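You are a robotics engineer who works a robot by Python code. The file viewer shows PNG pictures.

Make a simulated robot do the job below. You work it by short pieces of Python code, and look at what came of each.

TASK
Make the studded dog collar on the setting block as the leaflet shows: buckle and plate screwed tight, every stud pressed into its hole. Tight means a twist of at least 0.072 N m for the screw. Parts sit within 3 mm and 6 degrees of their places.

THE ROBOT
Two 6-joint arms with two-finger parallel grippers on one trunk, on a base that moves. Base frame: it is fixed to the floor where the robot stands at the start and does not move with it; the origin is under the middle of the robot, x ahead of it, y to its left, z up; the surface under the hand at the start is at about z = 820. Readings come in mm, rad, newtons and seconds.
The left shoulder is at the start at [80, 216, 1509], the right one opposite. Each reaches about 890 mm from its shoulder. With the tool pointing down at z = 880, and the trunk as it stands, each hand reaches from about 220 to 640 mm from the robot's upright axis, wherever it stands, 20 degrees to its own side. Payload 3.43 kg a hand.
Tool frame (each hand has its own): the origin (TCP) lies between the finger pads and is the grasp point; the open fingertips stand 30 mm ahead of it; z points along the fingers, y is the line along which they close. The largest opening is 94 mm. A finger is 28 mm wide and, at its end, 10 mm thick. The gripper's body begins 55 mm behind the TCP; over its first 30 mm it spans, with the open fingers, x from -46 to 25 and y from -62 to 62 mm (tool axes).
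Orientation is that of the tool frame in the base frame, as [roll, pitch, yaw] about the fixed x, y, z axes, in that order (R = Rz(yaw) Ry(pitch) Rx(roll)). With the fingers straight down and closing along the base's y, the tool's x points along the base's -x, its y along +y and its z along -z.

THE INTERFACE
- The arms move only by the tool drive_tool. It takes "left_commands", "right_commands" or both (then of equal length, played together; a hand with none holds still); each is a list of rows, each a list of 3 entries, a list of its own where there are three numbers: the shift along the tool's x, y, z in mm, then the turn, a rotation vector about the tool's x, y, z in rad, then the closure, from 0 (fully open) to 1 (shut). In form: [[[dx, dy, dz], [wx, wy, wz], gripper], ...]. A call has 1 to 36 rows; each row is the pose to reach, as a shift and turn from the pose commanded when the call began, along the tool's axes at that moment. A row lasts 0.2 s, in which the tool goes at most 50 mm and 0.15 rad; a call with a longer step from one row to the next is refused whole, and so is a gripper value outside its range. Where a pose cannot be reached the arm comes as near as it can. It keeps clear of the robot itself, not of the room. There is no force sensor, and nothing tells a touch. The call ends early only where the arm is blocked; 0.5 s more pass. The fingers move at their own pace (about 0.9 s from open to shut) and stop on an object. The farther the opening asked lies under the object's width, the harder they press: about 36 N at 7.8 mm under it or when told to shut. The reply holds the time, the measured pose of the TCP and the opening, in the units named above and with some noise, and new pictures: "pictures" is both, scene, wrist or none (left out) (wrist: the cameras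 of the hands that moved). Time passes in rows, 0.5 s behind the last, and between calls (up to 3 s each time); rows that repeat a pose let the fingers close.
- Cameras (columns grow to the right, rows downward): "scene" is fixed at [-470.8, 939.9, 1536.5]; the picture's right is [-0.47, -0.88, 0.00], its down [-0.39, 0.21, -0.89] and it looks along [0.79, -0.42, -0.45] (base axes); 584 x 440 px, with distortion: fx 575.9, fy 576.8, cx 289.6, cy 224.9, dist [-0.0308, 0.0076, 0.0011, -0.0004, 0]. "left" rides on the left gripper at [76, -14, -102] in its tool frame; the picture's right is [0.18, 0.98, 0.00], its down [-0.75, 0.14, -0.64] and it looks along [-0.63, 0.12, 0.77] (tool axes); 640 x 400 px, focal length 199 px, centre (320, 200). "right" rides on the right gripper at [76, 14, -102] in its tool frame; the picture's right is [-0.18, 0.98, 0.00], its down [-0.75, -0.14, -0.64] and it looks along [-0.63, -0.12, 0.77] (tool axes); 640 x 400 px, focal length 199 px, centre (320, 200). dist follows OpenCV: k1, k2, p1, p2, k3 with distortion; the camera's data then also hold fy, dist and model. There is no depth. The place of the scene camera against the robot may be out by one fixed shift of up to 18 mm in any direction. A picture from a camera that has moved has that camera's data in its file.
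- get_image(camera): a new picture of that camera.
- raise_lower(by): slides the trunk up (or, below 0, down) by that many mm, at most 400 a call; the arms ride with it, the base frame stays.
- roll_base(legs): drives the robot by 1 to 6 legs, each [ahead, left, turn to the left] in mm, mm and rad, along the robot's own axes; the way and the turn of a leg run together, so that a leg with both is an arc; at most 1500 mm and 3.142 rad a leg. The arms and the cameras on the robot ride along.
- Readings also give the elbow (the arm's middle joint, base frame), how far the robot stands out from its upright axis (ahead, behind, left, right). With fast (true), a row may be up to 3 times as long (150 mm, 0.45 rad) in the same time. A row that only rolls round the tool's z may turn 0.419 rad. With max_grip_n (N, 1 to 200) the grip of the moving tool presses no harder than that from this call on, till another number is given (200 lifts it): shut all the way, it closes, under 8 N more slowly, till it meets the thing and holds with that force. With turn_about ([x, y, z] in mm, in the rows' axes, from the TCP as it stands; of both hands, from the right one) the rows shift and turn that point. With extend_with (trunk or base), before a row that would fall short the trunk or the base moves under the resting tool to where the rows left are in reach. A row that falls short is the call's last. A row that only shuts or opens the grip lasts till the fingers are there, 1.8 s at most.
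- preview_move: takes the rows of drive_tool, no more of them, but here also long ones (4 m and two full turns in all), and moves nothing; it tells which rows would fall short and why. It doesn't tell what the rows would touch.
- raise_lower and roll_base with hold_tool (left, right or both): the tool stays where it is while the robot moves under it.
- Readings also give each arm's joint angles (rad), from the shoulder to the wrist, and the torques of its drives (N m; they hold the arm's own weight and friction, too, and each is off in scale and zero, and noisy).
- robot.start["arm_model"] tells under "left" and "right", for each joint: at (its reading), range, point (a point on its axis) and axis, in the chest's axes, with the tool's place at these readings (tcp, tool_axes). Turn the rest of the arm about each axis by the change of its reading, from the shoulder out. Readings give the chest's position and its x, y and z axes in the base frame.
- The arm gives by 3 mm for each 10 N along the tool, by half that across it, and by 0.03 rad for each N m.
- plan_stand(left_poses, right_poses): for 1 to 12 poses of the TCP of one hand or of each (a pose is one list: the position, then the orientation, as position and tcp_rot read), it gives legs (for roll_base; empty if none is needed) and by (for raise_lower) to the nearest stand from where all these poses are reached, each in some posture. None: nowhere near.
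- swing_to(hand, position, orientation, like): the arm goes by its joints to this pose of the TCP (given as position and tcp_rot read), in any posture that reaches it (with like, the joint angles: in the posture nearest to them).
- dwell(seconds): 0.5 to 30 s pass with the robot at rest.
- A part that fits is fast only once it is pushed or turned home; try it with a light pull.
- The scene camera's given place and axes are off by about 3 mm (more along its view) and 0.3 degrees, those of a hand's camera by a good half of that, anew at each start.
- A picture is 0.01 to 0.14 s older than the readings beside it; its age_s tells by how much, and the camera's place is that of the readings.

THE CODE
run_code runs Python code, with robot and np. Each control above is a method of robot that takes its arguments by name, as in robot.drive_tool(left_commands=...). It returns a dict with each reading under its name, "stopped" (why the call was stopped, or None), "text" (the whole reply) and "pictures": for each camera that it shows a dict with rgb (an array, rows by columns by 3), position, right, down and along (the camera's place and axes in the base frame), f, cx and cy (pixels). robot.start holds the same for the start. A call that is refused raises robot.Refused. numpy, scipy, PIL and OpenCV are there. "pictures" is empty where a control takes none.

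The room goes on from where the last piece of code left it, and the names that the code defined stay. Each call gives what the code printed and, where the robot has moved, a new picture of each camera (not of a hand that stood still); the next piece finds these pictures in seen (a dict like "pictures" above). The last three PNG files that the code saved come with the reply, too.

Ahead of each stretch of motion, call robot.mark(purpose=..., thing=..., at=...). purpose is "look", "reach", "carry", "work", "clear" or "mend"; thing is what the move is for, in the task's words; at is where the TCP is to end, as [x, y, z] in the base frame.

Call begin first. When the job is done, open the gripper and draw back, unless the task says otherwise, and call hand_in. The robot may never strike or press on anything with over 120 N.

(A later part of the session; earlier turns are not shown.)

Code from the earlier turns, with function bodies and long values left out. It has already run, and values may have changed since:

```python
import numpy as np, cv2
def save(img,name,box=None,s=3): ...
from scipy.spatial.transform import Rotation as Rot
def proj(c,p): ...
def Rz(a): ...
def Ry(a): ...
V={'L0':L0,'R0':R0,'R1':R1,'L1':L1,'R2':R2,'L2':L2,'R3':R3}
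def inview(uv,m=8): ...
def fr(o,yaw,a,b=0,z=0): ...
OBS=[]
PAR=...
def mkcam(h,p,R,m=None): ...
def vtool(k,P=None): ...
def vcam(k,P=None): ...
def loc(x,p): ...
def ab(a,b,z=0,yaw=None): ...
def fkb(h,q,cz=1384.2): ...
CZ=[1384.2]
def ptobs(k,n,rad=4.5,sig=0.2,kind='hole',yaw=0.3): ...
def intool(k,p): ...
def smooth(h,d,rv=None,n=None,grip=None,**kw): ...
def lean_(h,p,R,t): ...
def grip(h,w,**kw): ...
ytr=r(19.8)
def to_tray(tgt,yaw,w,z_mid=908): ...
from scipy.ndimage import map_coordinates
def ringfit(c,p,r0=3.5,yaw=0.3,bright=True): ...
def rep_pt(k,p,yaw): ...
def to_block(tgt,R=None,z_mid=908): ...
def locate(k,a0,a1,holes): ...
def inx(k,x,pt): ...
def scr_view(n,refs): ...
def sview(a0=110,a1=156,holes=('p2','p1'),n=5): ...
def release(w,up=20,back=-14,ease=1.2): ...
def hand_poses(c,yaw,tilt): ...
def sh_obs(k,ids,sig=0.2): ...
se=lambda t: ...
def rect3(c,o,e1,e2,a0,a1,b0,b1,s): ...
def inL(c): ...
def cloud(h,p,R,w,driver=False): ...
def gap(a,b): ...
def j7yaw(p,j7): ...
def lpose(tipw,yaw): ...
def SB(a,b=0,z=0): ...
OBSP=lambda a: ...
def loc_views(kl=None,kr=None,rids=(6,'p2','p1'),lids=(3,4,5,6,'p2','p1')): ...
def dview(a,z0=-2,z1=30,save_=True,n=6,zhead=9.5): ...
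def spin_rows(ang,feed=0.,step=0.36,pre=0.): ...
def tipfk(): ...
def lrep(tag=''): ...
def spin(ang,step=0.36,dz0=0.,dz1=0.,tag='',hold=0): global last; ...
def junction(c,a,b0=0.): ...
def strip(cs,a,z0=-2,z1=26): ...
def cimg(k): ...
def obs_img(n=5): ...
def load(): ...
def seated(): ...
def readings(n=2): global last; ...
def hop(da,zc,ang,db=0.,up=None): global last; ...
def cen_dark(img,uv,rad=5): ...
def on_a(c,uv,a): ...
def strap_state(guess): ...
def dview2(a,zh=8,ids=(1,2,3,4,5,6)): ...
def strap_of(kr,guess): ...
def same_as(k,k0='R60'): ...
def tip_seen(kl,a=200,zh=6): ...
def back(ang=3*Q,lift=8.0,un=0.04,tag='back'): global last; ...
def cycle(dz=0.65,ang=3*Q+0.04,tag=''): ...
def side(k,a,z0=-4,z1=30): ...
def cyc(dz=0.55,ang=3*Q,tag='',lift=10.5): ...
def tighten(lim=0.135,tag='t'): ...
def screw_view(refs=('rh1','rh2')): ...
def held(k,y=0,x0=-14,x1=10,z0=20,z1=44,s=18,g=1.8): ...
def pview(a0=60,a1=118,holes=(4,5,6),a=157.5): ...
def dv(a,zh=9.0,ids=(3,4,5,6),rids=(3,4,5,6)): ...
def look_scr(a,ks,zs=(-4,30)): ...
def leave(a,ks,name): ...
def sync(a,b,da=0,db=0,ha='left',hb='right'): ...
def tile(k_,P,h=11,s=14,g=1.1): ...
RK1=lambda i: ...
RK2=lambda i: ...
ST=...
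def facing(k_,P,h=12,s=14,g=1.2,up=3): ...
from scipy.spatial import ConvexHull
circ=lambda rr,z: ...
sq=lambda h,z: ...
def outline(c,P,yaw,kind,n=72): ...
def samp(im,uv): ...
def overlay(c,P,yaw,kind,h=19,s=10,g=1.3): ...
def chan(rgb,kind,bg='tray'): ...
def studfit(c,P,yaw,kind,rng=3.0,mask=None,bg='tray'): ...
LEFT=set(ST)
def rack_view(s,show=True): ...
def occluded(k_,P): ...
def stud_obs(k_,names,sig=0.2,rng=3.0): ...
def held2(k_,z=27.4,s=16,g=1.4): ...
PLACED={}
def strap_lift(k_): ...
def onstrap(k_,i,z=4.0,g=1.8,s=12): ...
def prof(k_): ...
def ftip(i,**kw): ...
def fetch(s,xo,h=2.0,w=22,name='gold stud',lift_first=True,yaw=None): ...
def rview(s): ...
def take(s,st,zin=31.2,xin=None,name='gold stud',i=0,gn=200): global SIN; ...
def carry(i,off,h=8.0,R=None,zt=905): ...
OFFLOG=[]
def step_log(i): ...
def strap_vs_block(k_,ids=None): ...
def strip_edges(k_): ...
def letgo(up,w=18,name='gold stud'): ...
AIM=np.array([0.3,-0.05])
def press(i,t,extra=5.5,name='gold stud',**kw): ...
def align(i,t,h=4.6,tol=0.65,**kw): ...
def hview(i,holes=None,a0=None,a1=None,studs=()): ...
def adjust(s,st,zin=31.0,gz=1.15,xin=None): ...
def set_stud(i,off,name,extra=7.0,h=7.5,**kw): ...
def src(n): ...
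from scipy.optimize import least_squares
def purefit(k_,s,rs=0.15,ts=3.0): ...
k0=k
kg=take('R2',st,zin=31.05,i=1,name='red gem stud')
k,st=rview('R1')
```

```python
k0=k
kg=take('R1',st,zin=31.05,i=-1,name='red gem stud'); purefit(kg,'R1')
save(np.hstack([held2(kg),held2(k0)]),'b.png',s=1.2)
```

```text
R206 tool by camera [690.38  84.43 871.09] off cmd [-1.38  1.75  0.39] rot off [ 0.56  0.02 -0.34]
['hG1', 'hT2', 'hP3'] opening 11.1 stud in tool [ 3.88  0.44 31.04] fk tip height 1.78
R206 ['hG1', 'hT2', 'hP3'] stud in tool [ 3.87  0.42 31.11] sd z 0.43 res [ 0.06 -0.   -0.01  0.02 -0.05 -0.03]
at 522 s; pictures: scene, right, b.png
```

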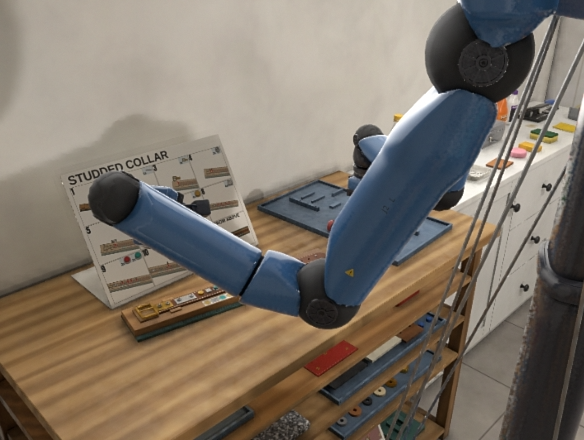

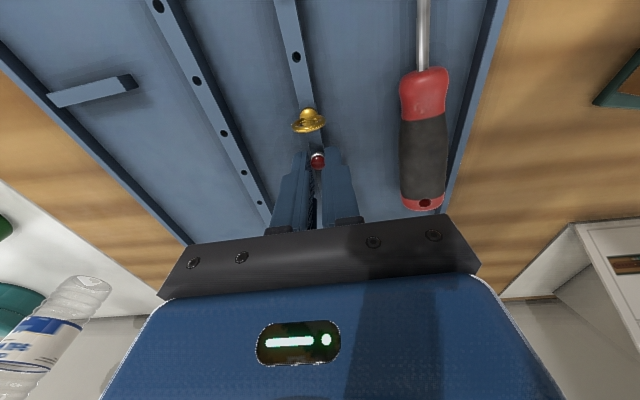

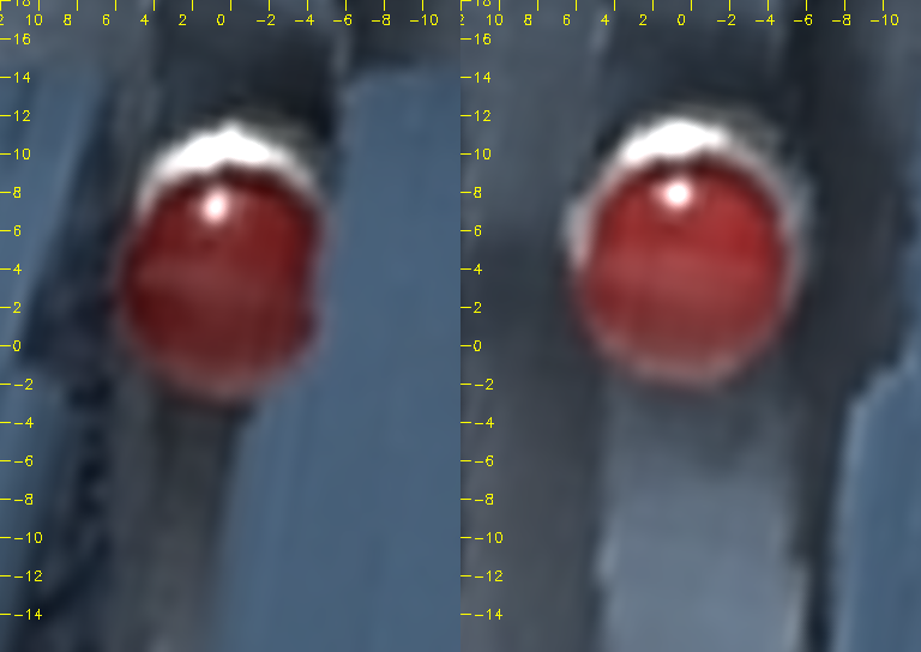

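```python
SIN=np.array([3.75,-0.1,31.0])
k,x,t,F=set_stud(-1,(-1.2,2.2,3.6),'red gem stud',h=8.0)
```

```text
right fk [552.83 480.98 889.48] -cmd [-1.46  1.03  3.46] read-fk [-0.43 -0.78 -1.58] rot [ 0.5  -0.22 -0.01] dq [-3.2 -5.   0.  17.5  2.  -3.3  3.8] open 11.1 tq [0.04, 17.49, 1.93, 7.83, 0.03, 0.23, -0.14] cz 1424.2 t 525.7
R207 tool by camera [552.11 480.16 889.02] off cmd [-2.17  0.22  3.  ] rot off [ 0.51 -0.25  0.01]
R207 strap z 850.67 yaw 95.02 hole resid [[0.0, 0.03]]
   placed studs off [[-0.07, 0.05], [0.23, 0.09]]
head underside off hole [-0.85 -0.95  7.32] yaw 0.17
offset was [-2.07  1.27  2.92]
R208 tool by camera [553.29 481.58 886.96] off cmd [-1.49  0.88  3.66] rot off [ 0.52 -0.43 -0.03]
R208 strap z 851.07 yaw 95.00 hole resid [[0.0, -0.02]]
   placed studs off [[-0.06, 0.05], [0.22, 0.07]]
head underside off hole [0.51 0.04 4.86] yaw 0.15
R209 tool by camera [552.73 482.27 880.39] off cmd [-2.01  1.67  8.7 ] rot off [ 0.4  -0.33 -0.05]
R209 strap z 849.44 yaw 95.01 hole resid [[0.0, -0.01]]
   placed studs off [[-0.05, 0.05], [0.3, 0.08]]
head underside off hole [ 0.56 -0.03 -0.07] yaw 0.12
press force about 12.2 N [-0.73, 13.08, 1.23, 4.38, -0.4, 1.08, -0.04]
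at 528 s; pictures: scene, right, a.png, b.png
```

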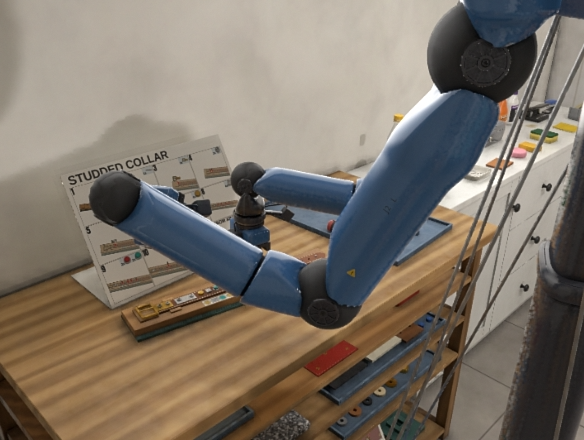

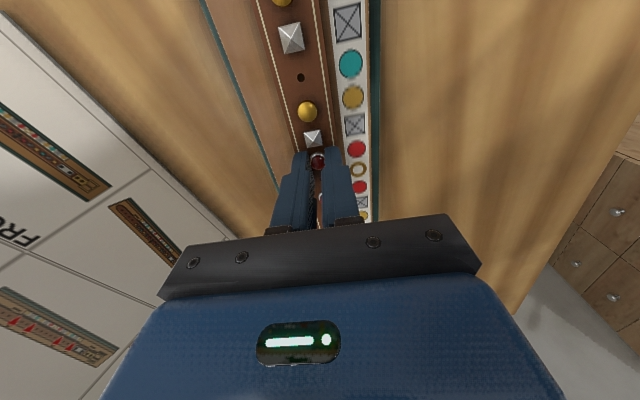

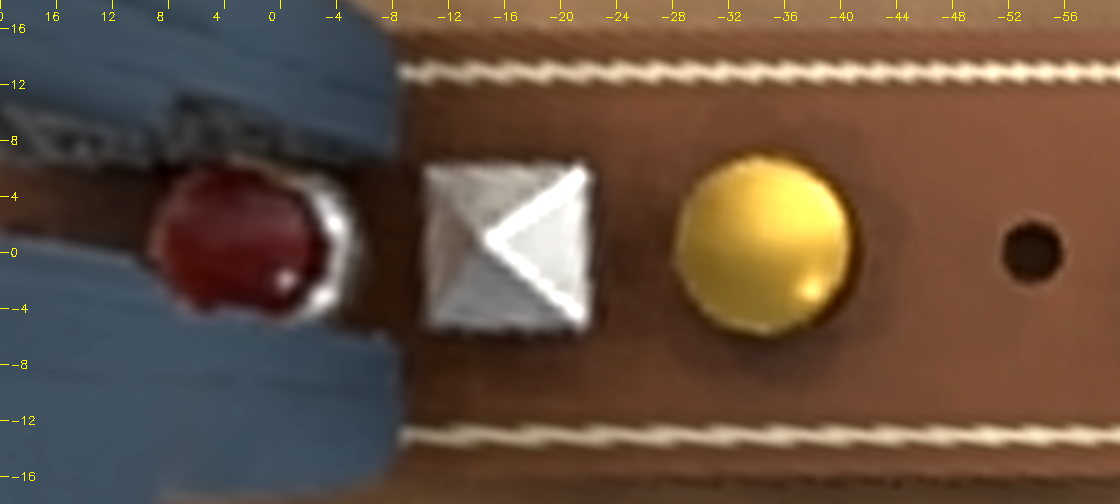

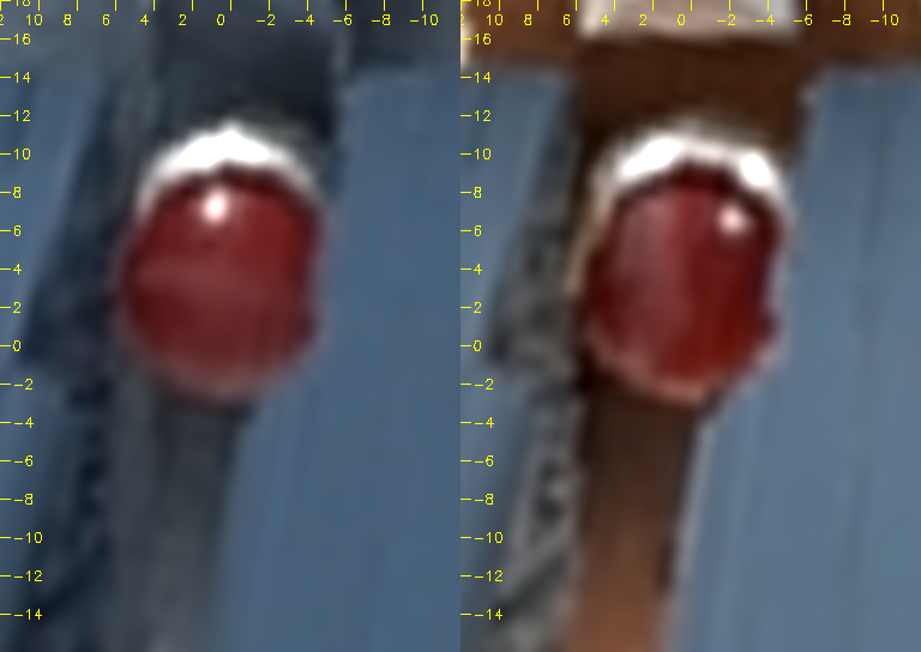

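```python
letgo(5.8,w=19,name='red gem stud'); PLACED[-1]='R'
OFFS=np.array([-1.8,2.0,0.3])
fetch('T1',2.3,h=1.1,w=23,name='teal gem stud')
k,st=rview('T1'); purefit(k,'T1')
def more_holes(k_,s,amax=40):
    c=vcam(k_); have={o[2] for o in OBS if o[0]==k_}
    for e in set(ST)-LEFT-{s}:
        P=ST[e]+[0,0,-0.55]; uv=proj(c,P)
        if 'h'+e not in have and inview(uv,15) and not any(occluded(k_,fr(P,ytr,a,b)) for a,b in ((4,0),(-4,0),(0,4),(0,-4))) and np.linalg.norm(P-c['position'])<210 and loc(np.r_[ST[s],ytr],P)[0]<amax:
            PAR['p_h'+e]=P; ptobs(k_,'h'+e,3.8,0.3,yaw=ytr)
    return purefit(k_,s)
more_holes(k,'T1')
```

```text
right fk [599.83  50.59 872.92] -cmd [0.16 1.18 1.82] read-fk [-1.53  0.31 -1.42] rot [ 0.33  0.09 -0.18] dq [-0.4  1.5  0.   4.3  5.3 -8.7  4.4] open 23.5 tq [-1.24, 9.87, 1.52, 7.48, -0.22, 0.23, -0.09] cz 1425.5 t 532.0
R210 tool by camera [598.51  50.52 871.34] off cmd [-1.16  1.1   0.24] rot off [ 0.28  0.17 -0.27]
['T1', 'hP1'] v [0.16 0.28 0.56]
T1 in tool [ 2.81  0.68 31.6 ] | fk tip height 2.63
R210 ['sT1', 'hP1'] stud in tool [ 2.71  0.61 31.75] sd z 0.45 res [ 0.05 -0.15 -0.06  0.18]
R210 ['sT1', 'hP1', 'hP2', 'hT2'] stud in tool [ 2.69  0.55 31.89] sd z 0.36 res [-0.01 -0.2  -0.05  0.15  0.04  0.04  0.05  0.08]
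at 532 s; pictures: scene, right, a.png
```

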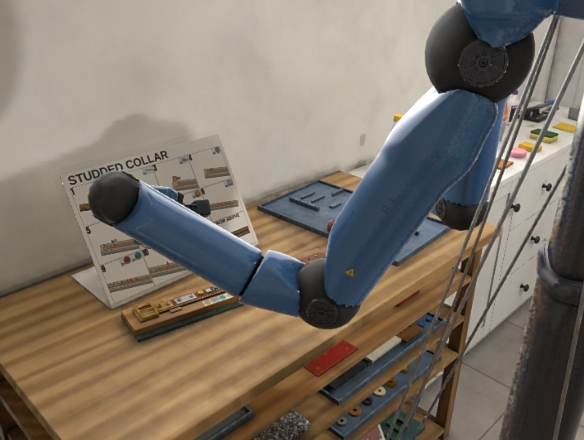

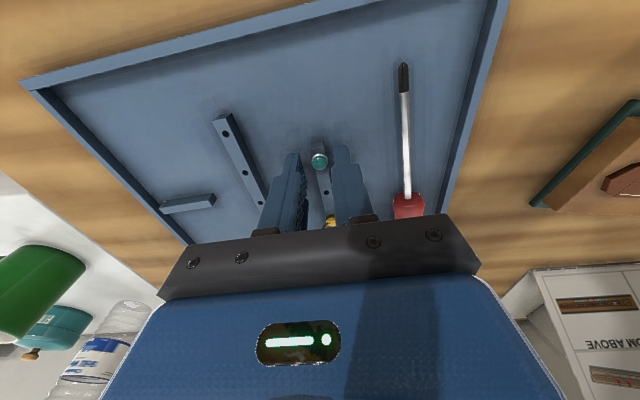

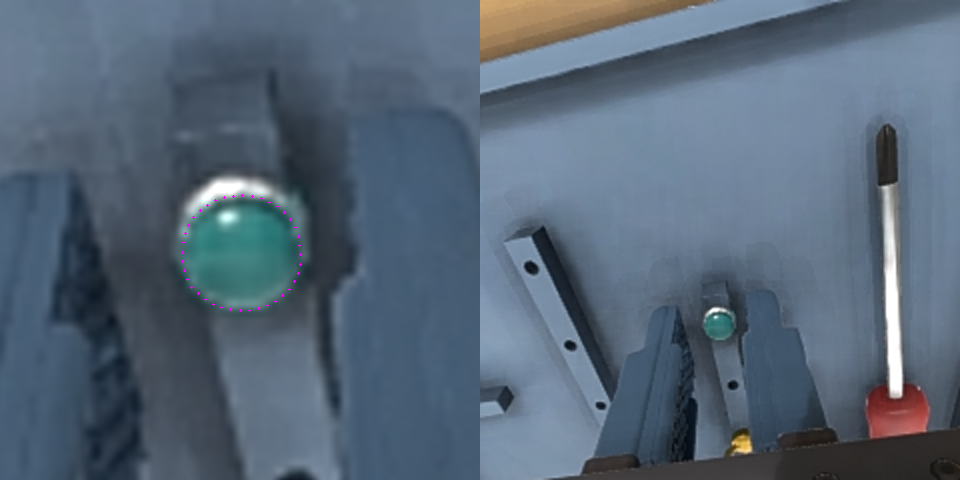

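```python
k0=k; st[2]=31.75
kg=take('T1',st,zin=31.0,i=-4,name='teal gem stud'); more_holes(kg,'T1')
save(np.hstack([held2(kg),held2(k0)]),'b.png',s=1.2)
```

```text
R211 tool by camera [597.58  50.86 870.57] off cmd [-1.88  0.87  0.22] rot off [ 0.21  0.29 -0.22]
['hP1'] opening 11.4 stud in tool [ 2.37  0.19 30.41] fk tip height 0.75
R211 ['hP1', 'hP2'] stud in tool [ 2.35  0.11 30.5 ] sd z 1.14 res [-0.03  0.02  0.04 -0.02]
at 533 s; pictures: scene, right, b.png
```

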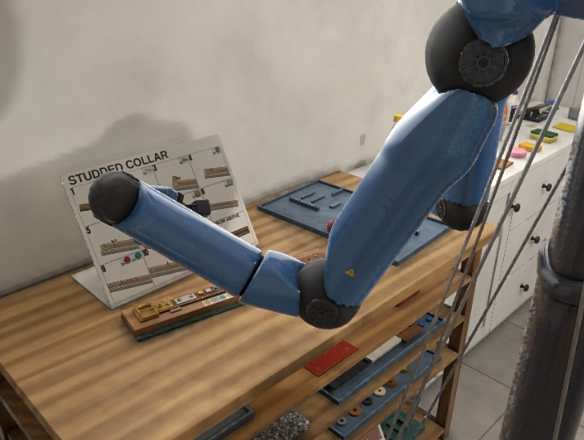

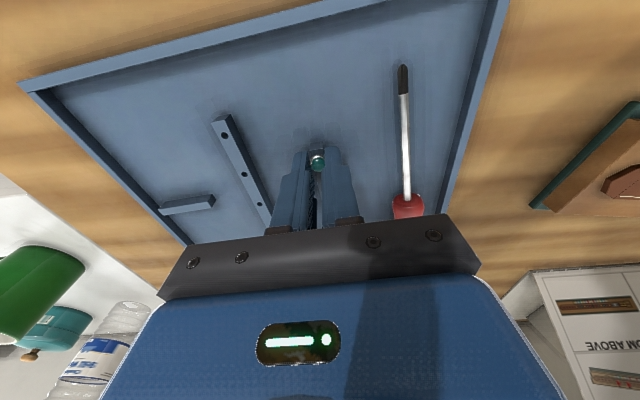

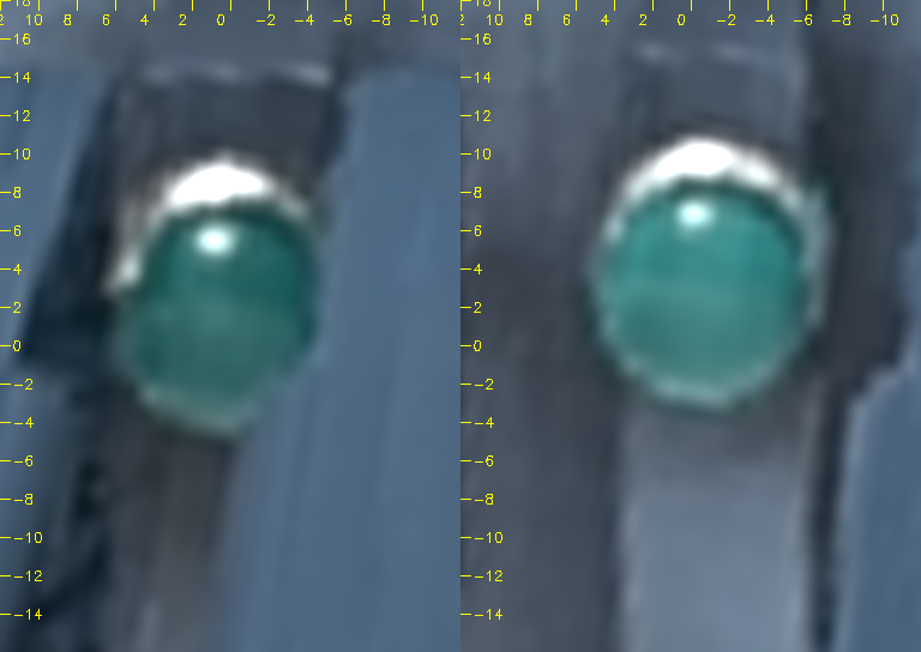

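```python
def relpose(k0_,k1_,zpl=826.0):
    c0=vcam(k0_); g0,g1=[cv2.cvtColor(np.asarray(V[k_]['rgb']).clip(0,255).astype(np.uint8),cv2.COLOR_RGB2GRAY) for k_ in (k0_,k1_)]
    m=np.zeros_like(g0); m[6:205,8:632]=255; m[135:,255:385]=0; m[110:,:150]=0; m[90:,520:]=0
    p0=cv2.goodFeaturesToTrack(g0,80,0.01,6,mask=m); p1,ok,_=cv2.calcOpticalFlowPyrLK(g0,g1,p0,None,winSize=(13,13),maxLevel=1,criteria=(3,50,1e-4))
    p0=p0[ok[:,0]>0,0]; p1=p1[ok[:,0]>0,0]
    d=c0['along']+np.outer((p0[:,0]-c0['cx'])/c0['f'],c0['right'])+np.outer((p0[:,1]-c0['cy'])/c0['f'],c0['down'])
    X=c0['position']+d*((zpl-c0['position'][2])/d[:,2])[:,None]; e0=proj(c0,X)-p0
    p,R=vtool(k0_)
    f=lambda v:(proj(mkcam('right',p+v[:3],Rot.from_rotvec(v[3:]).as_matrix()@R,PAR['m_right']),X)-e0-p1).ravel()
    r=least_squares(f,np.zeros(6),loss='soft_l1',f_scale=0.1); cov=np.linalg.inv(r.jac.T@r.jac)*np.median(np.abs(r.fun))**2*2.2
    print(k0_,k1_,len(X),'move in tool',(R.T@r.x[:3]).round(2),'rot deg',np.degrees(r.x[3:]).round(2),'sd z %.2f'%np.sqrt(cov[2,2]),'res %.2f'%np.median(np.abs(r.fun)))
    return p+r.x[:3],Rot.from_rotvec(r.x[3:]).as_matrix()@R
for a_,b_,s in [('R210','R211','T1'),('R205','R206','R1'),('R200','R201','R2'),('R195','R196','T2'),('R185','R186','P1'),('R191','R192','P4')]:
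    p_,R_=relpose(a_,b_); print('   stud in tool',(R_.T@(ST[s]-p_)).round(2),'before',intool(a_,ST[s]).round(2))
```

```text
R210 R211 69 move in tool [ 0.15 -0.03  1.04] rot deg [0.11 0.64 0.05] sd z 0.56 res 0.66
   stud in tool [ 2.36  0.54 30.59] before [ 2.81  0.68 31.6 ]
R205 R206 71 move in tool [ 0.53 -0.56  0.08] rot deg [-0.06 -0.06 -0.07] sd z 0.05 res 0.10
   stud in tool [ 3.82  0.41 31.06] before [ 4.33 -0.19 31.15]
R200 R201 67 move in tool [-0.96  0.68  0.15] rot deg [-0.02 -0.09  0.02] sd z 0.05 res 0.09
   stud in tool [-3.73  0.03 31.13] before [-4.73  0.69 31.28]
R195 R196 68 move in tool [0.73 0.97 0.11] rot deg [-0.07 -0.09  0.05] sd z 0.06 res 0.13
   stud in tool [-2.9   0.02 30.77] before [-2.2   0.94 30.88]
R185 R186 39 move in tool [-0.12  0.25 -0.88] rot deg [-0.09  0.02  0.  ] sd z 0.25 res 0.30
   stud in tool [ 5.72 -0.32 30.69] before [ 5.63 -0.12 29.8 ]
R191 R192 43 move in tool [-0.05 -0.07 -0.97] rot deg [ 0.07 -0.01  0.02] sd z 0.10 res 0.10
   stud in tool [ 4.01 -0.1  30.91] before [ 3.95 -0.14 29.94]
at 533 s; pictures: none, as the robot has not moved
```

```python
from scipy.ndimage import gaussian_filter
def relpose2(k0_,k1_,zpl=826.0):
    c0=vcam(k0_); g0,g1=[np.log(np.asarray(V[k_]['rgb']).astype(float).mean(2)+10) for k_ in (k0_,k1_)]
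    g0,g1=[gaussian_filter(g,0.9)-gaussian_filter(g,4) for g in (g0,g1)]
    m=np.zeros(g0.shape,bool); m[8:200,10:630]=1; m[125:,250:390]=0; m[100:,:110]=0; m[80:,510:]=0
    gm=np.hypot(*np.gradient(g0)); m&=gm>np.percentile(gm[m],80); vv,uu=np.nonzero(m); p0=np.c_[uu,vv].astype(float)
    d=c0['along']+np.outer((p0[:,0]-c0['cx'])/c0['f'],c0['right'])+np.outer((p0[:,1]-c0['cy'])/c0['f'],c0['down'])
    X=c0['position']+d*((zpl-c0['position'][2])/d[:,2])[:,None]; e0=proj(c0,X)-p0; p,R=vtool(k0_)
    def f(v):
        uv=proj(mkcam('right',p+v[:3],Rot.from_rotvec(v[3:]/100).as_matrix()@R,PAR['m_right']),X)-e0
        return map_coordinates(g1,[uv[:,1],uv[:,0]],order=1,mode='nearest')-g0[vv,uu]
    fa,fb=[fkb('right',np.array(V[k_]['q']),CZ[0]) for k_ in (k0_,k1_)]
    v0=np.r_[fb[0]-fa[0],Rot.from_matrix(fb[1]@fa[1].T).as_rotvec()*100]
    r=least_squares(f,v0,loss='soft_l1',f_scale=0.02,diff_step=None,x_scale=1.0)
    print(k0_,k1_,'move in tool',(R.T@r.x[:3]).round(2),'rot deg',np.degrees(r.x[3:]/100).round(2),'| fk',(R.T@v0[:3]).round(2),np.degrees(v0[3:]/100).round(2),'res %.4f'%np.median(np.abs(r.fun)))
    return p+r.x[:3],Rot.from_rotvec(r.x[3:]/100).as_matrix()@R
for a_,b_,s in [('R210','R211','T1'),('R205','R206','R1'),('R195','R196','T2')]:
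    p_,R_=relpose2(a_,b_); print('   stud in tool',(R_.T@(ST[s]-p_)).round(2),'before',intool(a_,ST[s]).round(2))
```

```text
R210 R211 move in tool [0.62 0.72 1.26] rot deg [-0.04  0.06  0.03] | fk [1.33 1.18 1.88] [-0.08  0.14 -0.02] res 0.0098
   stud in tool [ 2.15 -0.03 30.35] before [ 2.81  0.68 31.6 ]
R205 R206 move in tool [ 0.53 -0.59  0.07] rot deg [-0.02 -0.02 -0.06] | fk [ 0.35 -0.7  -0.01] [-0. -0. -0.] res 0.0108
   stud in tool [ 3.81  0.4  31.08] before [ 4.33 -0.19 31.15]
R195 R196 move in tool [0.77 0.96 0.09] rot deg [-0.07 -0.1   0.05] | fk [1.23 1.1  0.7 ] [-0.1   0.08 -0.02] res 0.0113
   stud in tool [-2.94  0.03 30.79] before [-2.2   0.94 30.88]
at 533 s; pictures: none, as the robot has not moved
```

```python
SIN=np.array([2.1,-0.1,30.45])
k,x,t,F=set_stud(-4,(-1.2,2.0,3.4),'teal gem stud',h=8.0,holes=['t1'],extra=6.8)
print('fingertips',inx(k,x,[0,0,30]))
```

```text
right fk [558.73 425.67 888.58] -cmd [-0.55  0.65  2.91] read-fk [ 0.27  0.03 -2.18] rot [ 0.47 -0.18 -0.4 ] dq [-0.6 -3.7  0.  13.7  3.  -1.7  8.2] open 11.4 tq [-1.0, 14.99, 1.94, 7.49, -0.15, 0.07, -0.06] cz 1425.5 t 536.2
R212 tool by camera [558.96 425.52 886.86] off cmd [-0.32  0.5   1.2 ] rot off [ 0.4  -0.18 -0.34]
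R212 strap z 849.61 yaw 95.07 hole resid [[0.0, 0.08]]
   placed studs off [[0.36, 0.09]]
head underside off hole [-0.52 -0.51  6.79] yaw -0.24
offset was [-1.66  1.44  2.19]
R213 tool by camera [558.09 425.92 885.98] off cmd [-1.43  0.37  2.5 ] rot off [ 0.34 -0.2  -0.25]
R213 strap z 850.43 yaw 95.16 hole resid [[0.0, 0.04]]
   placed studs off [[0.26, 0.09]]
head underside off hole [0.6  0.16 5.09] yaw -0.23
R214 tool by camera [557.36 428.32 880.46] off cmd [-2.07  2.93  8.62] rot off [ 0.45 -0.38 -0.29]
R214 strap z 850.04 yaw 95.07 hole resid [[0.0, 0.11]]
   placed studs off [[0.36, 0.09]]
head underside off hole [ 0.91 -0.03 -0.05] yaw -0.18
press force about 12.2 N [-1.34, 11.19, 1.7, 4.07, -0.14, 1.19, -0.03]
fingertips [-68.59  -0.13   0.42]
at 538 s; pictures: scene, right, a.png, b.png
```

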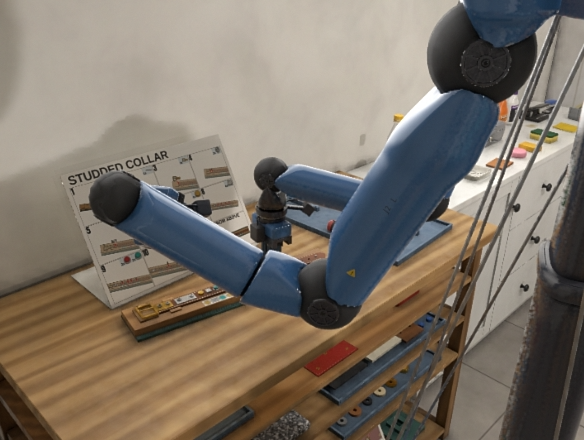

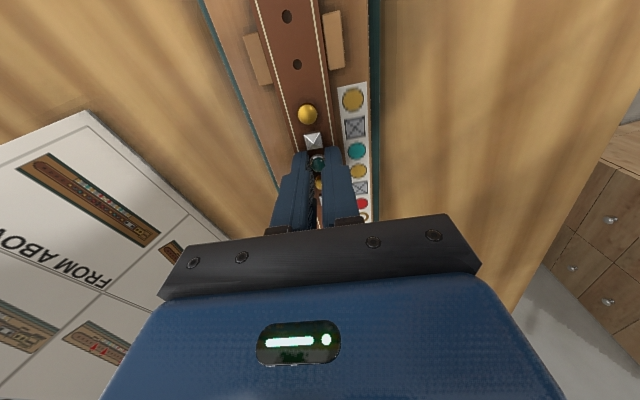

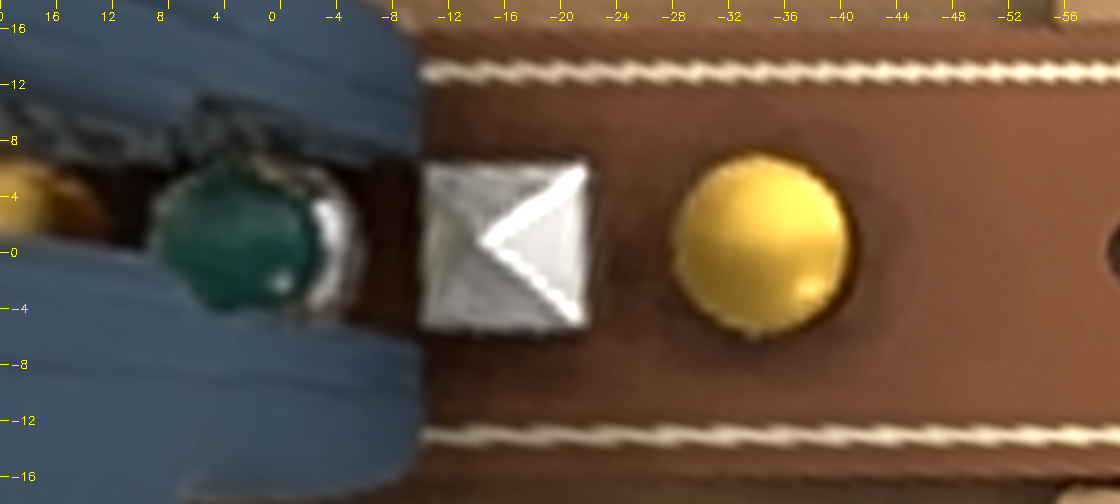

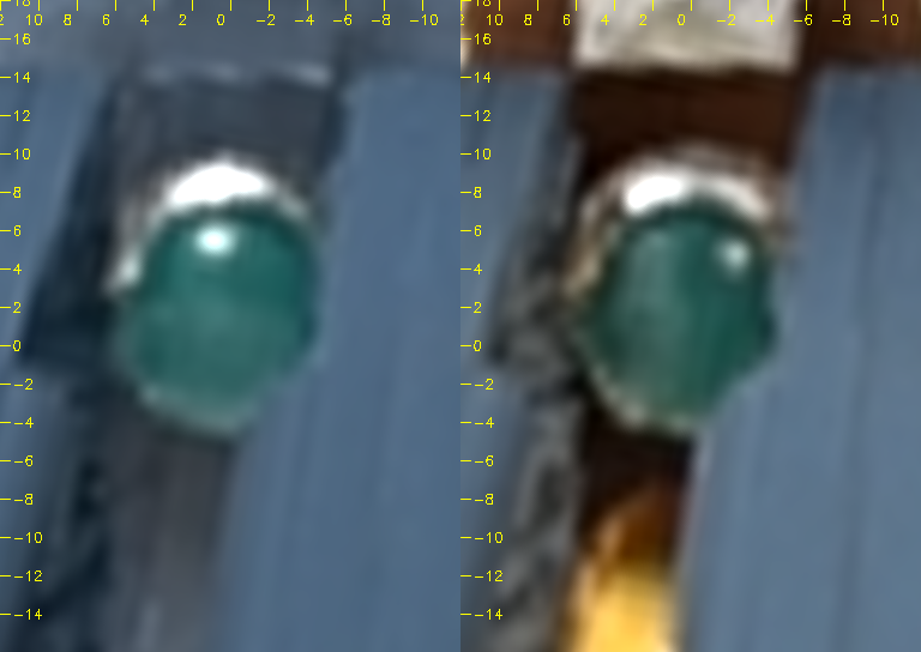

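```python
def goldness(rgb):
    a=np.asarray(rgb).astype(float); return (a[...,0]-a[...,2])/(a[...,0]+a[...,2]+20)
th_=np.linspace(0,2*np.pi,96,endpoint=False)
def rays(c,uu,vv):
    d=c['along']+np.outer((uu-c['cx'])/c['f'],c['right'])+np.outer((vv-c['cy'])/c['f'],c['down']); return d/np.linalg.norm(d,axis=1)[:,None]
def basepts(rb,hb,ht):
    t=th_[::3]; L=[(rb,0),(rb,hb)]+[(rb*np.cos(u),hb+(ht-hb)*np.sin(u)) for u in (0.4,0.8,1.2)]
    return np.vstack([np.c_[r*np.cos(t),r*np.sin(t),np.full_like(t,z)] for r,z in L])
def ringsd(c,uu,vv,P,Rm,sh):
    # signed distance in px to the stud's silhouette; Rm: stud axes (x along rack, y in ring plane)
    hc,Ra,rt,rb,hb,ht=sh; C=P+np.c_[0*th_,Ra*np.cos(th_),hc+Ra*np.sin(th_)]@Rm.T-c['position']
    d=rays(c,uu,vv); al=d@C.T; dist=np.sqrt(np.maximum((C**2).sum(1)[None]-al**2,0)).min(1); sc=c['f']/np.linalg.norm(P-c['position'])
    uv=proj(c,P+basepts(rb,hb,ht)@Rm.T); eq=ConvexHull(uv).equations; db=(np.c_[uu,vv]@eq[:,:2].T+eq[:,2]).max(1)
    return np.minimum((dist-rt)*sc,db)
def ringpix(c,P,h=26):
    u,v=proj(c,P+[0,0,9]); uu,vv=np.meshgrid(np.arange(int(u)-h,int(u)+h),np.arange(int(v)-h,int(v)+h)); return uu.ravel(),vv.ravel()
RV=['R126','R144','R159','R172','R44','R200','R205','R206']; dat=[]
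for kk in RV:
    c=vcam(kk); uu,vv=ringpix(c,ST['RG']); ok=(vv>=0)&(vv<400); uu,vv=uu[ok],vv[ok]; a_=np.asarray(c['rgb']).astype(float)[vv,uu]
    gm=np.clip((goldness(c['rgb'])[vv,uu]+0.14)/0.62,0,1); red=(a_[:,0]>1.7*a_[:,1])
    sd0=ringsd(c,uu,vv,ST['RG'],Rz(ytr),(13,8.5,1.7,6,2,6)); m=(sd0<4)&~red&(a_.min(1)<200); dat.append((c,uu[m],vv[m],gm[m]))
def fres(p):
    return np.concatenate([1/(1+np.exp(ringsd(c,uu,vv,fr(ST['RG'],ytr,p[0],p[1]),Rz(ytr+p[2]/57.3),p[3:9])/0.55))-gm for c,uu,vv,gm in dat]+[[(p[7]-2)*1.0]])
r=least_squares(fres,[0,0,0,13,8.5,1.7,6,2,6],diff_step=None,loss='soft_l1',f_scale=0.2); print(r.x.round(2),np.abs(r.fun).mean()); RP=r.x.copy()
def ringover(c,P,Rm,sh,h=24,s=7,g=1.2):
    u,v=proj(c,P+[0,0,9]); u0,v0=int(u)-h,int(v)-h; M=np.array([[s,0,-u0*s],[0,s,-v0*s]],float)
    im=cv2.warpAffine((np.asarray(c['rgb']).astype(np.float32)*g).clip(0,255),M,(2*h*s,2*h*s),flags=cv2.INTER_CUBIC).clip(0,255).astype(np.uint8)
    X,Y=np.meshgrid(np.arange(0,2*h*s,2),np.arange(0,2*h*s,2)); sd=ringsd(c,X.ravel()/s+u0,Y.ravel()/s+v0,P,Rm,sh); m=np.abs(sd)<0.13
    im[Y.ravel()[m],X.ravel()[m]]=(255,0,255); return im
ims=[ringover(vcam(kk),fr(ST['RG'],ytr,RP[0],RP[1]),Rz(ytr+RP[2]/57.3),RP[3:9]) for kk in RV]
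save(np.vstack([np.hstack(ims[:4]),np.hstack(ims[4:])]),'b.png',s=1)
```

```text
[ 0.09  0.11  0.14 13.06  8.48  1.56  5.84  4.16  5.31] 0.06591826359521849
at 538 s; pictures: b.png
```

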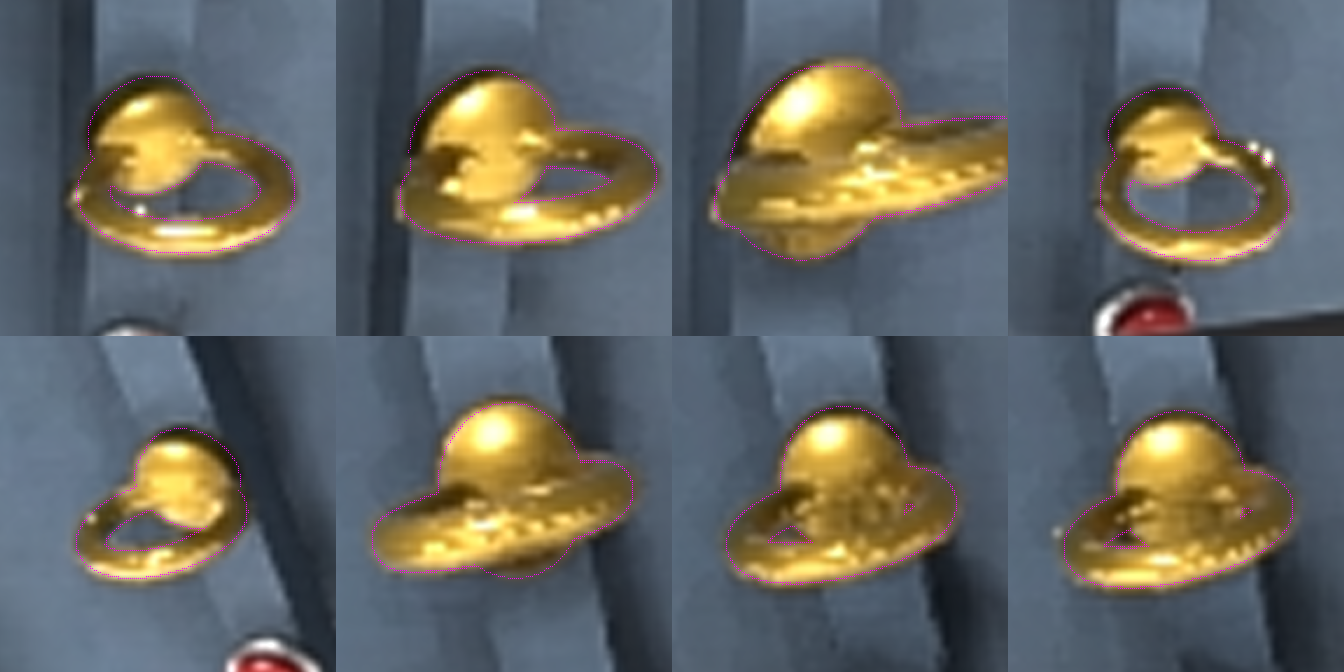

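```python
letgo(5.8,w=19,name='teal gem stud'); PLACED[-4]='T'
OFFS=np.array([-1.7,1.5,0.6]); RSH=RP[3:9].copy()
fetch('RG',3.0,h=4.5,w=33,name='ring stud')
k,st=rview('RG'); more_holes(k,'RG')
save(ringover(vcam(k),fr(ST['RG'],ytr,RP[0],RP[1]),Rz(ytr+RP[2]/57.3),RSH,h=30,s=8),'a.png',s=1)
save(V['R214']['rgb'],'b.png',box=(0,140,190,270),s=6)
```

```text
right fk [657.38  72.03 874.7 ] -cmd [-3.01  0.05  0.5 ] read-fk [-0.08 -0.03 -1.9 ] rot [ 0.45  0.21 -0.39] dq [ 5.3 -5.3  0.   7.6  7.2 -7.2  2.7] open 33.3 tq [-0.16, 13.48, 1.85, 7.33, -0.18, 0.3, -0.1] cz 1424.4 t 542.2
R215 tool by camera [657.29  72.63 873.31] off cmd [-3.1   0.65 -0.89] rot off [ 0.28  0.19 -0.34]
['hP2', 'hT2', 'hT1', 'hP3'] v [0.04 0.07 0.89]
RG in tool [ 1.41  0.06 33.91] | fk tip height 4.40
R215 ['hP2', 'hT2', 'hT1', 'hP3', 'hR1', 'hG1'] stud in tool [ 1.34 -0.1  34.15] sd z 0.28 res [-0.13 -0.07  0.04  0.02 -0.11  0.17  0.01 -0.09  0.23 -0.01  0.1  -0.07]
at 542 s; pictures: scene, right, a.png, b.png
```

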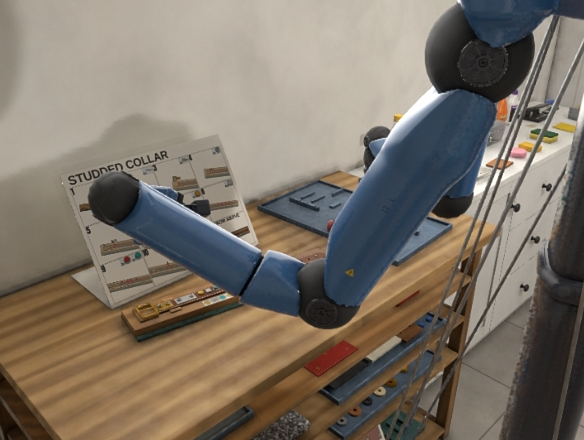

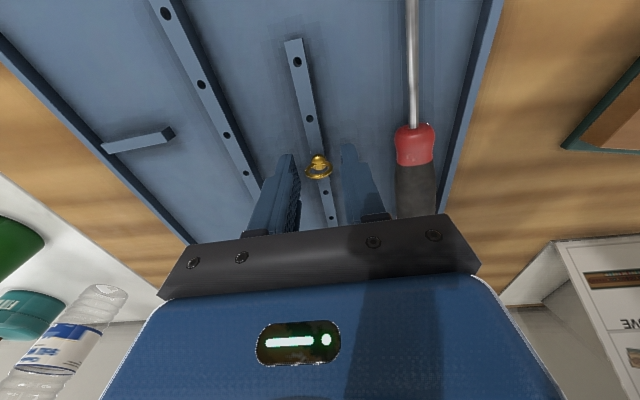

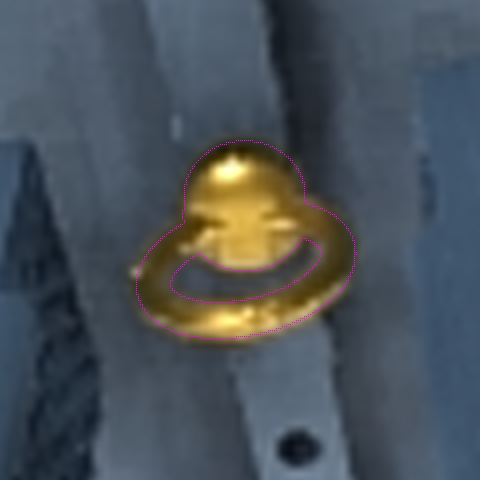

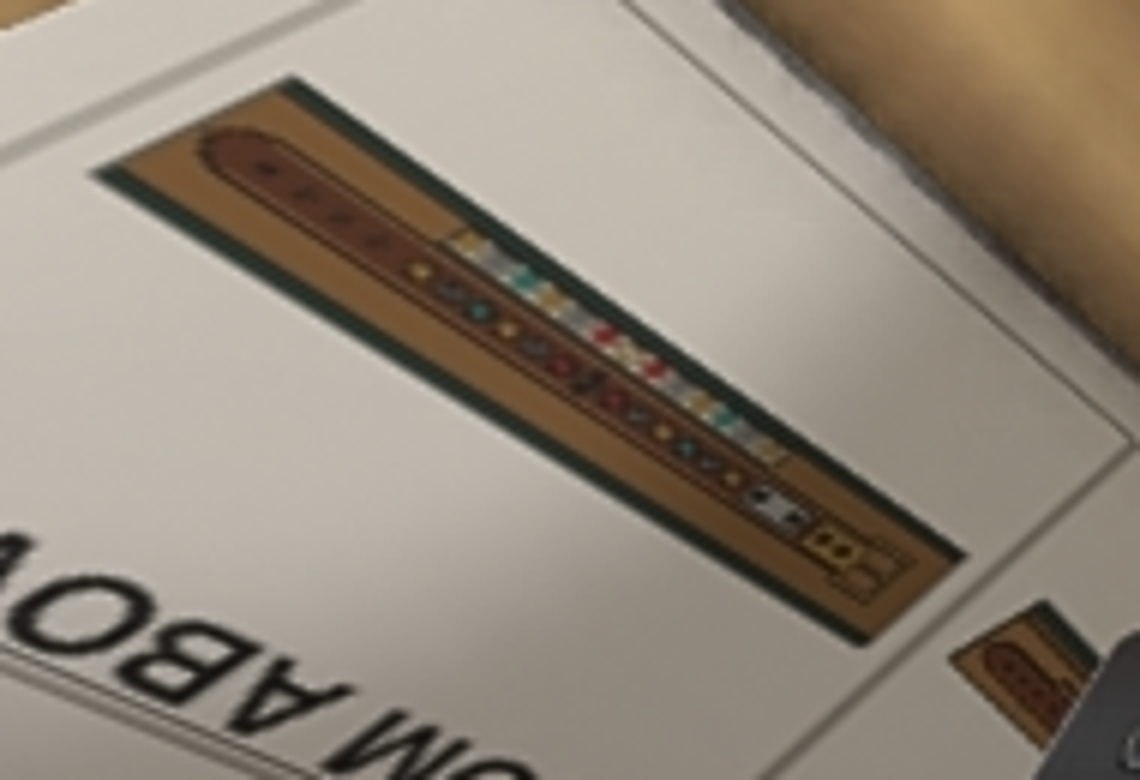

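```python
k0=k
kg=take('RG',np.array([1.4,0,34.0]),zin=34.0,i=0,name='ring stud'); more_holes(kg,'RG')
p_,R_=relpose2(k0,kg); print('stud in tool',R_.T@(ST['RG']-p_))
save(np.hstack([ringover(vcam(k_),fr(ST['RG'],ytr,RP[0],RP[1]),Rz(ytr+RP[2]/57.3),RSH,h=26,s=10) for k_ in (k0,kg)]),'a.png',s=1)
```

```text
R216 tool by camera [657.27  72.51 872.9 ] off cmd [-3.11  0.53 -1.3 ] rot off [ 0.27  0.19 -0.33]
['hP2', 'hT2', 'hT1', 'hP3'] opening 20.5 stud in tool [ 1.17  0.16 33.48] fk tip height 3.76
R216 ['hP2', 'hT2', 'hT1', 'hP3', 'hR1', 'hG1'] stud in tool [ 1.12  0.04 33.64] sd z 0.28 res [-0.14 -0.09  0.08  0.06 -0.1   0.15  0.02 -0.07  0.15 -0.03  0.12 -0.07]
R215 R216 move in tool [ 0.19 -0.13  0.63] rot deg [-0.02  0.05 -0.  ] | fk [-0.03 -0.02  0.64] [ 0. -0. -0.] res 0.0095
stud in tool [ 1.18  0.2  33.28]
at 543 s; pictures: scene, right, a.png
```

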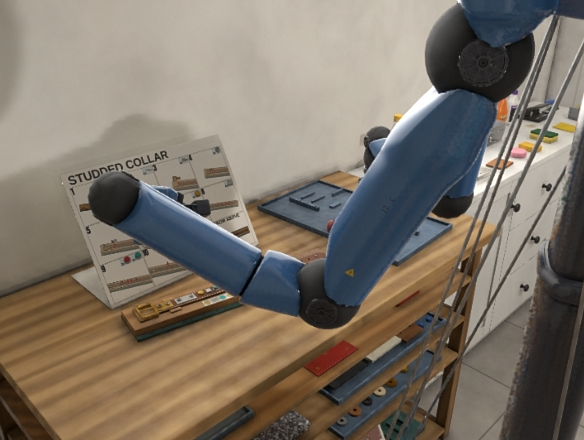

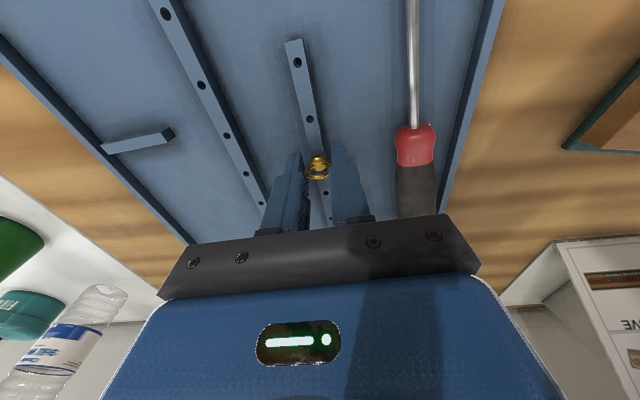

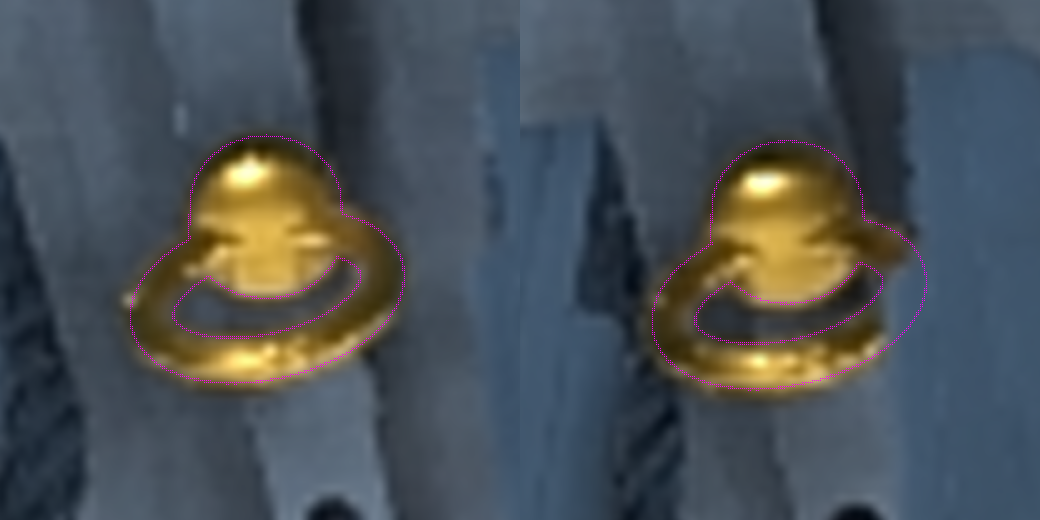

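```python
SIN=np.array([1.15,-0.05,33.5])
carry(0,(-1.9,1.5,2.7),h=8.0,zt=908)
k,x,t=hview(0); print('offset was',OFFLOG[-1][1]+ab(*(t-[0,0,8])))
def ringin(k_,pitch=0,dx=0,dy=0,yaw=0,**kw):
    t_,R_=vtool(k_); Rm=R_@np.diag([-1.,1,-1])@Rz(np.radians(yaw))@Ry(np.radians(pitch)); piv=t_+R_@(SIN+[dx,dy,-RSH[0]])
    return ringover(vcam(k_),piv-Rm@[0,0,RSH[0]],Rm,RSH,**kw)
save(np.hstack([ringin(kg,h=26,s=10),ringin(k,h=26,s=10)]),'b.png',s=1)
```

```text
right fk [552.91 497.31 894.42] -cmd [-0.75  1.42  5.  ] read-fk [ 0.19  0.49 -2.52] rot [ 0.44 -0.1  -0.23] dq [-1.9 -1.5  0.  17.7  3.  -9.   6.4] open 20.5 tq [0.14, 18.57, 1.58, 7.78, -0.01, 0.2, -0.05] cz 1424.4 t 546.1
R217 tool by camera [552.1  497.14 893.08] off cmd [-1.55  1.26  3.67] rot off [ 0.35 -0.1  -0.24]
   placed studs off [[0.91, 0.06], [1.0, 0.06], [1.06, 0.01]]
   strap z 849.66
head underside off hole [-0.27  0.3   9.92] yaw -0.12
offset was [-1.57  1.26  4.62]
at 546 s; pictures: scene, right, a.png, b.png
```

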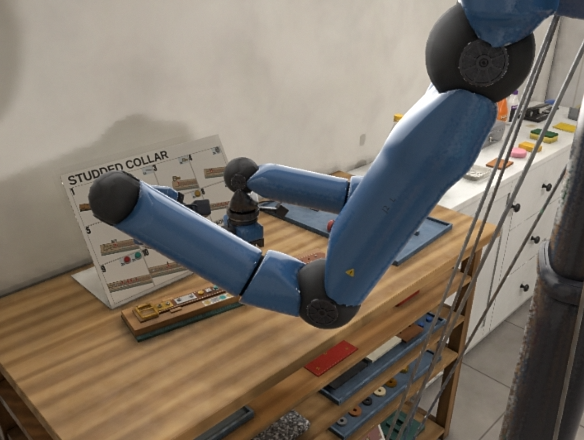

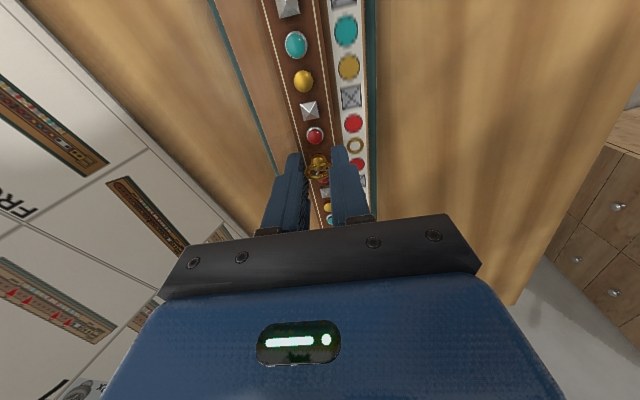

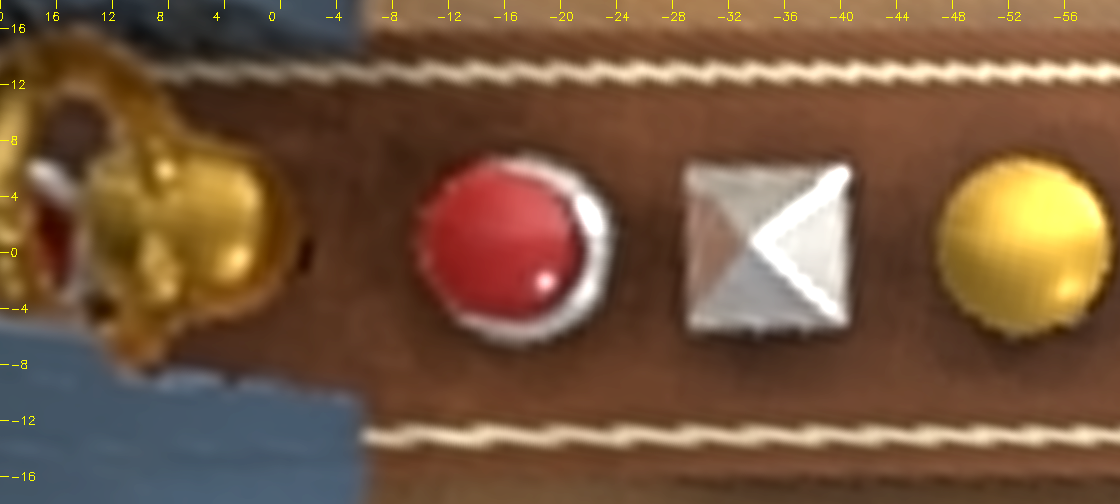

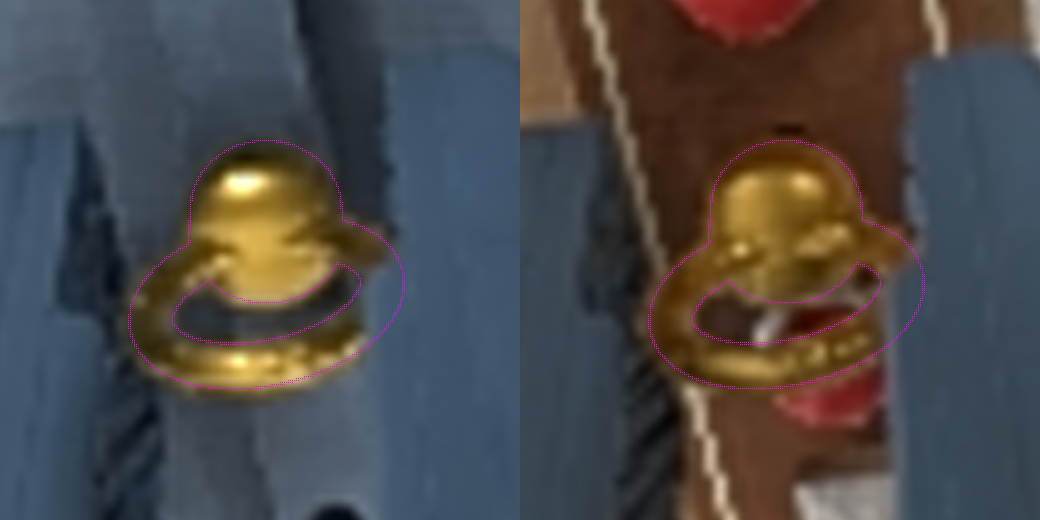

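```python
print(AIM); e=AIM-t[:2]
smooth('right',ab(*(e*0.6),-4.2),n=2,quiet=True); k,x,t=hview(0)
t=align(0,t,tol=0.55)
if np.hypot(*(AIM-t[:2]))<0.7:
    k,x,t,F=press(0,t,extra=7.0,name='ring stud'); print('fingertips',inx(k,x,[0,0,30]))
else: k=list(V)[-1]
save(np.hstack([ringin(kg,h=26,s=10),ringin(k,h=26,s=10)]),'b.png',s=1)
```

```text
[ 0.3  -0.05]
R218 tool by camera [551.77 497.45 888.89] off cmd [-1.64  1.25  3.68] rot off [ 0.35 -0.13 -0.26]
   placed studs off [[0.65, 0.14], [0.71, 0.08], [0.75, 0.11]]
   strap z 850.76
head underside off hole [0.36 0.85 4.63] yaw -0.14
R219 tool by camera [551.8  497.47 889.11] off cmd [-1.06  1.35  3.92] rot off [ 0.36 -0.14 -0.27]
   placed studs off [[0.58, 0.15], [0.65, 0.12], [0.71, 0.11]]
   strap z 850.75
head underside off hole [0.44 0.9  4.85] yaw -0.14
R220 tool by camera [550.95 497.06 887.69] off cmd [-1.33  1.08  2.76] rot off [ 0.42 -0.23 -0.26]
   placed studs off [[0.59, 0.07], [0.69, 0.05], [0.71, -0.02]]
   strap z 849.62
head underside off hole [ 0.12 -0.48  4.56] yaw -0.18
R221 tool by camera [552.08 497.75 883.19] off cmd [-0.41  1.66  9.57] rot off [ 0.58 -0.07 -0.28]
   placed studs off [[1.07, 0.03], [1.19, 0.07], [1.26, 0.02]]
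   strap z 849.73
head underside off hole [ 0.29 -0.24 -0.06] yaw -0.13
press force about 10.1 N [-0.31, 13.99, 1.74, 4.51, -0.26, 0.96, -0.07]
fingertips [ 1.41 -0.29  3.46]
at 549 s; pictures: scene, right, a.png, b.png
```

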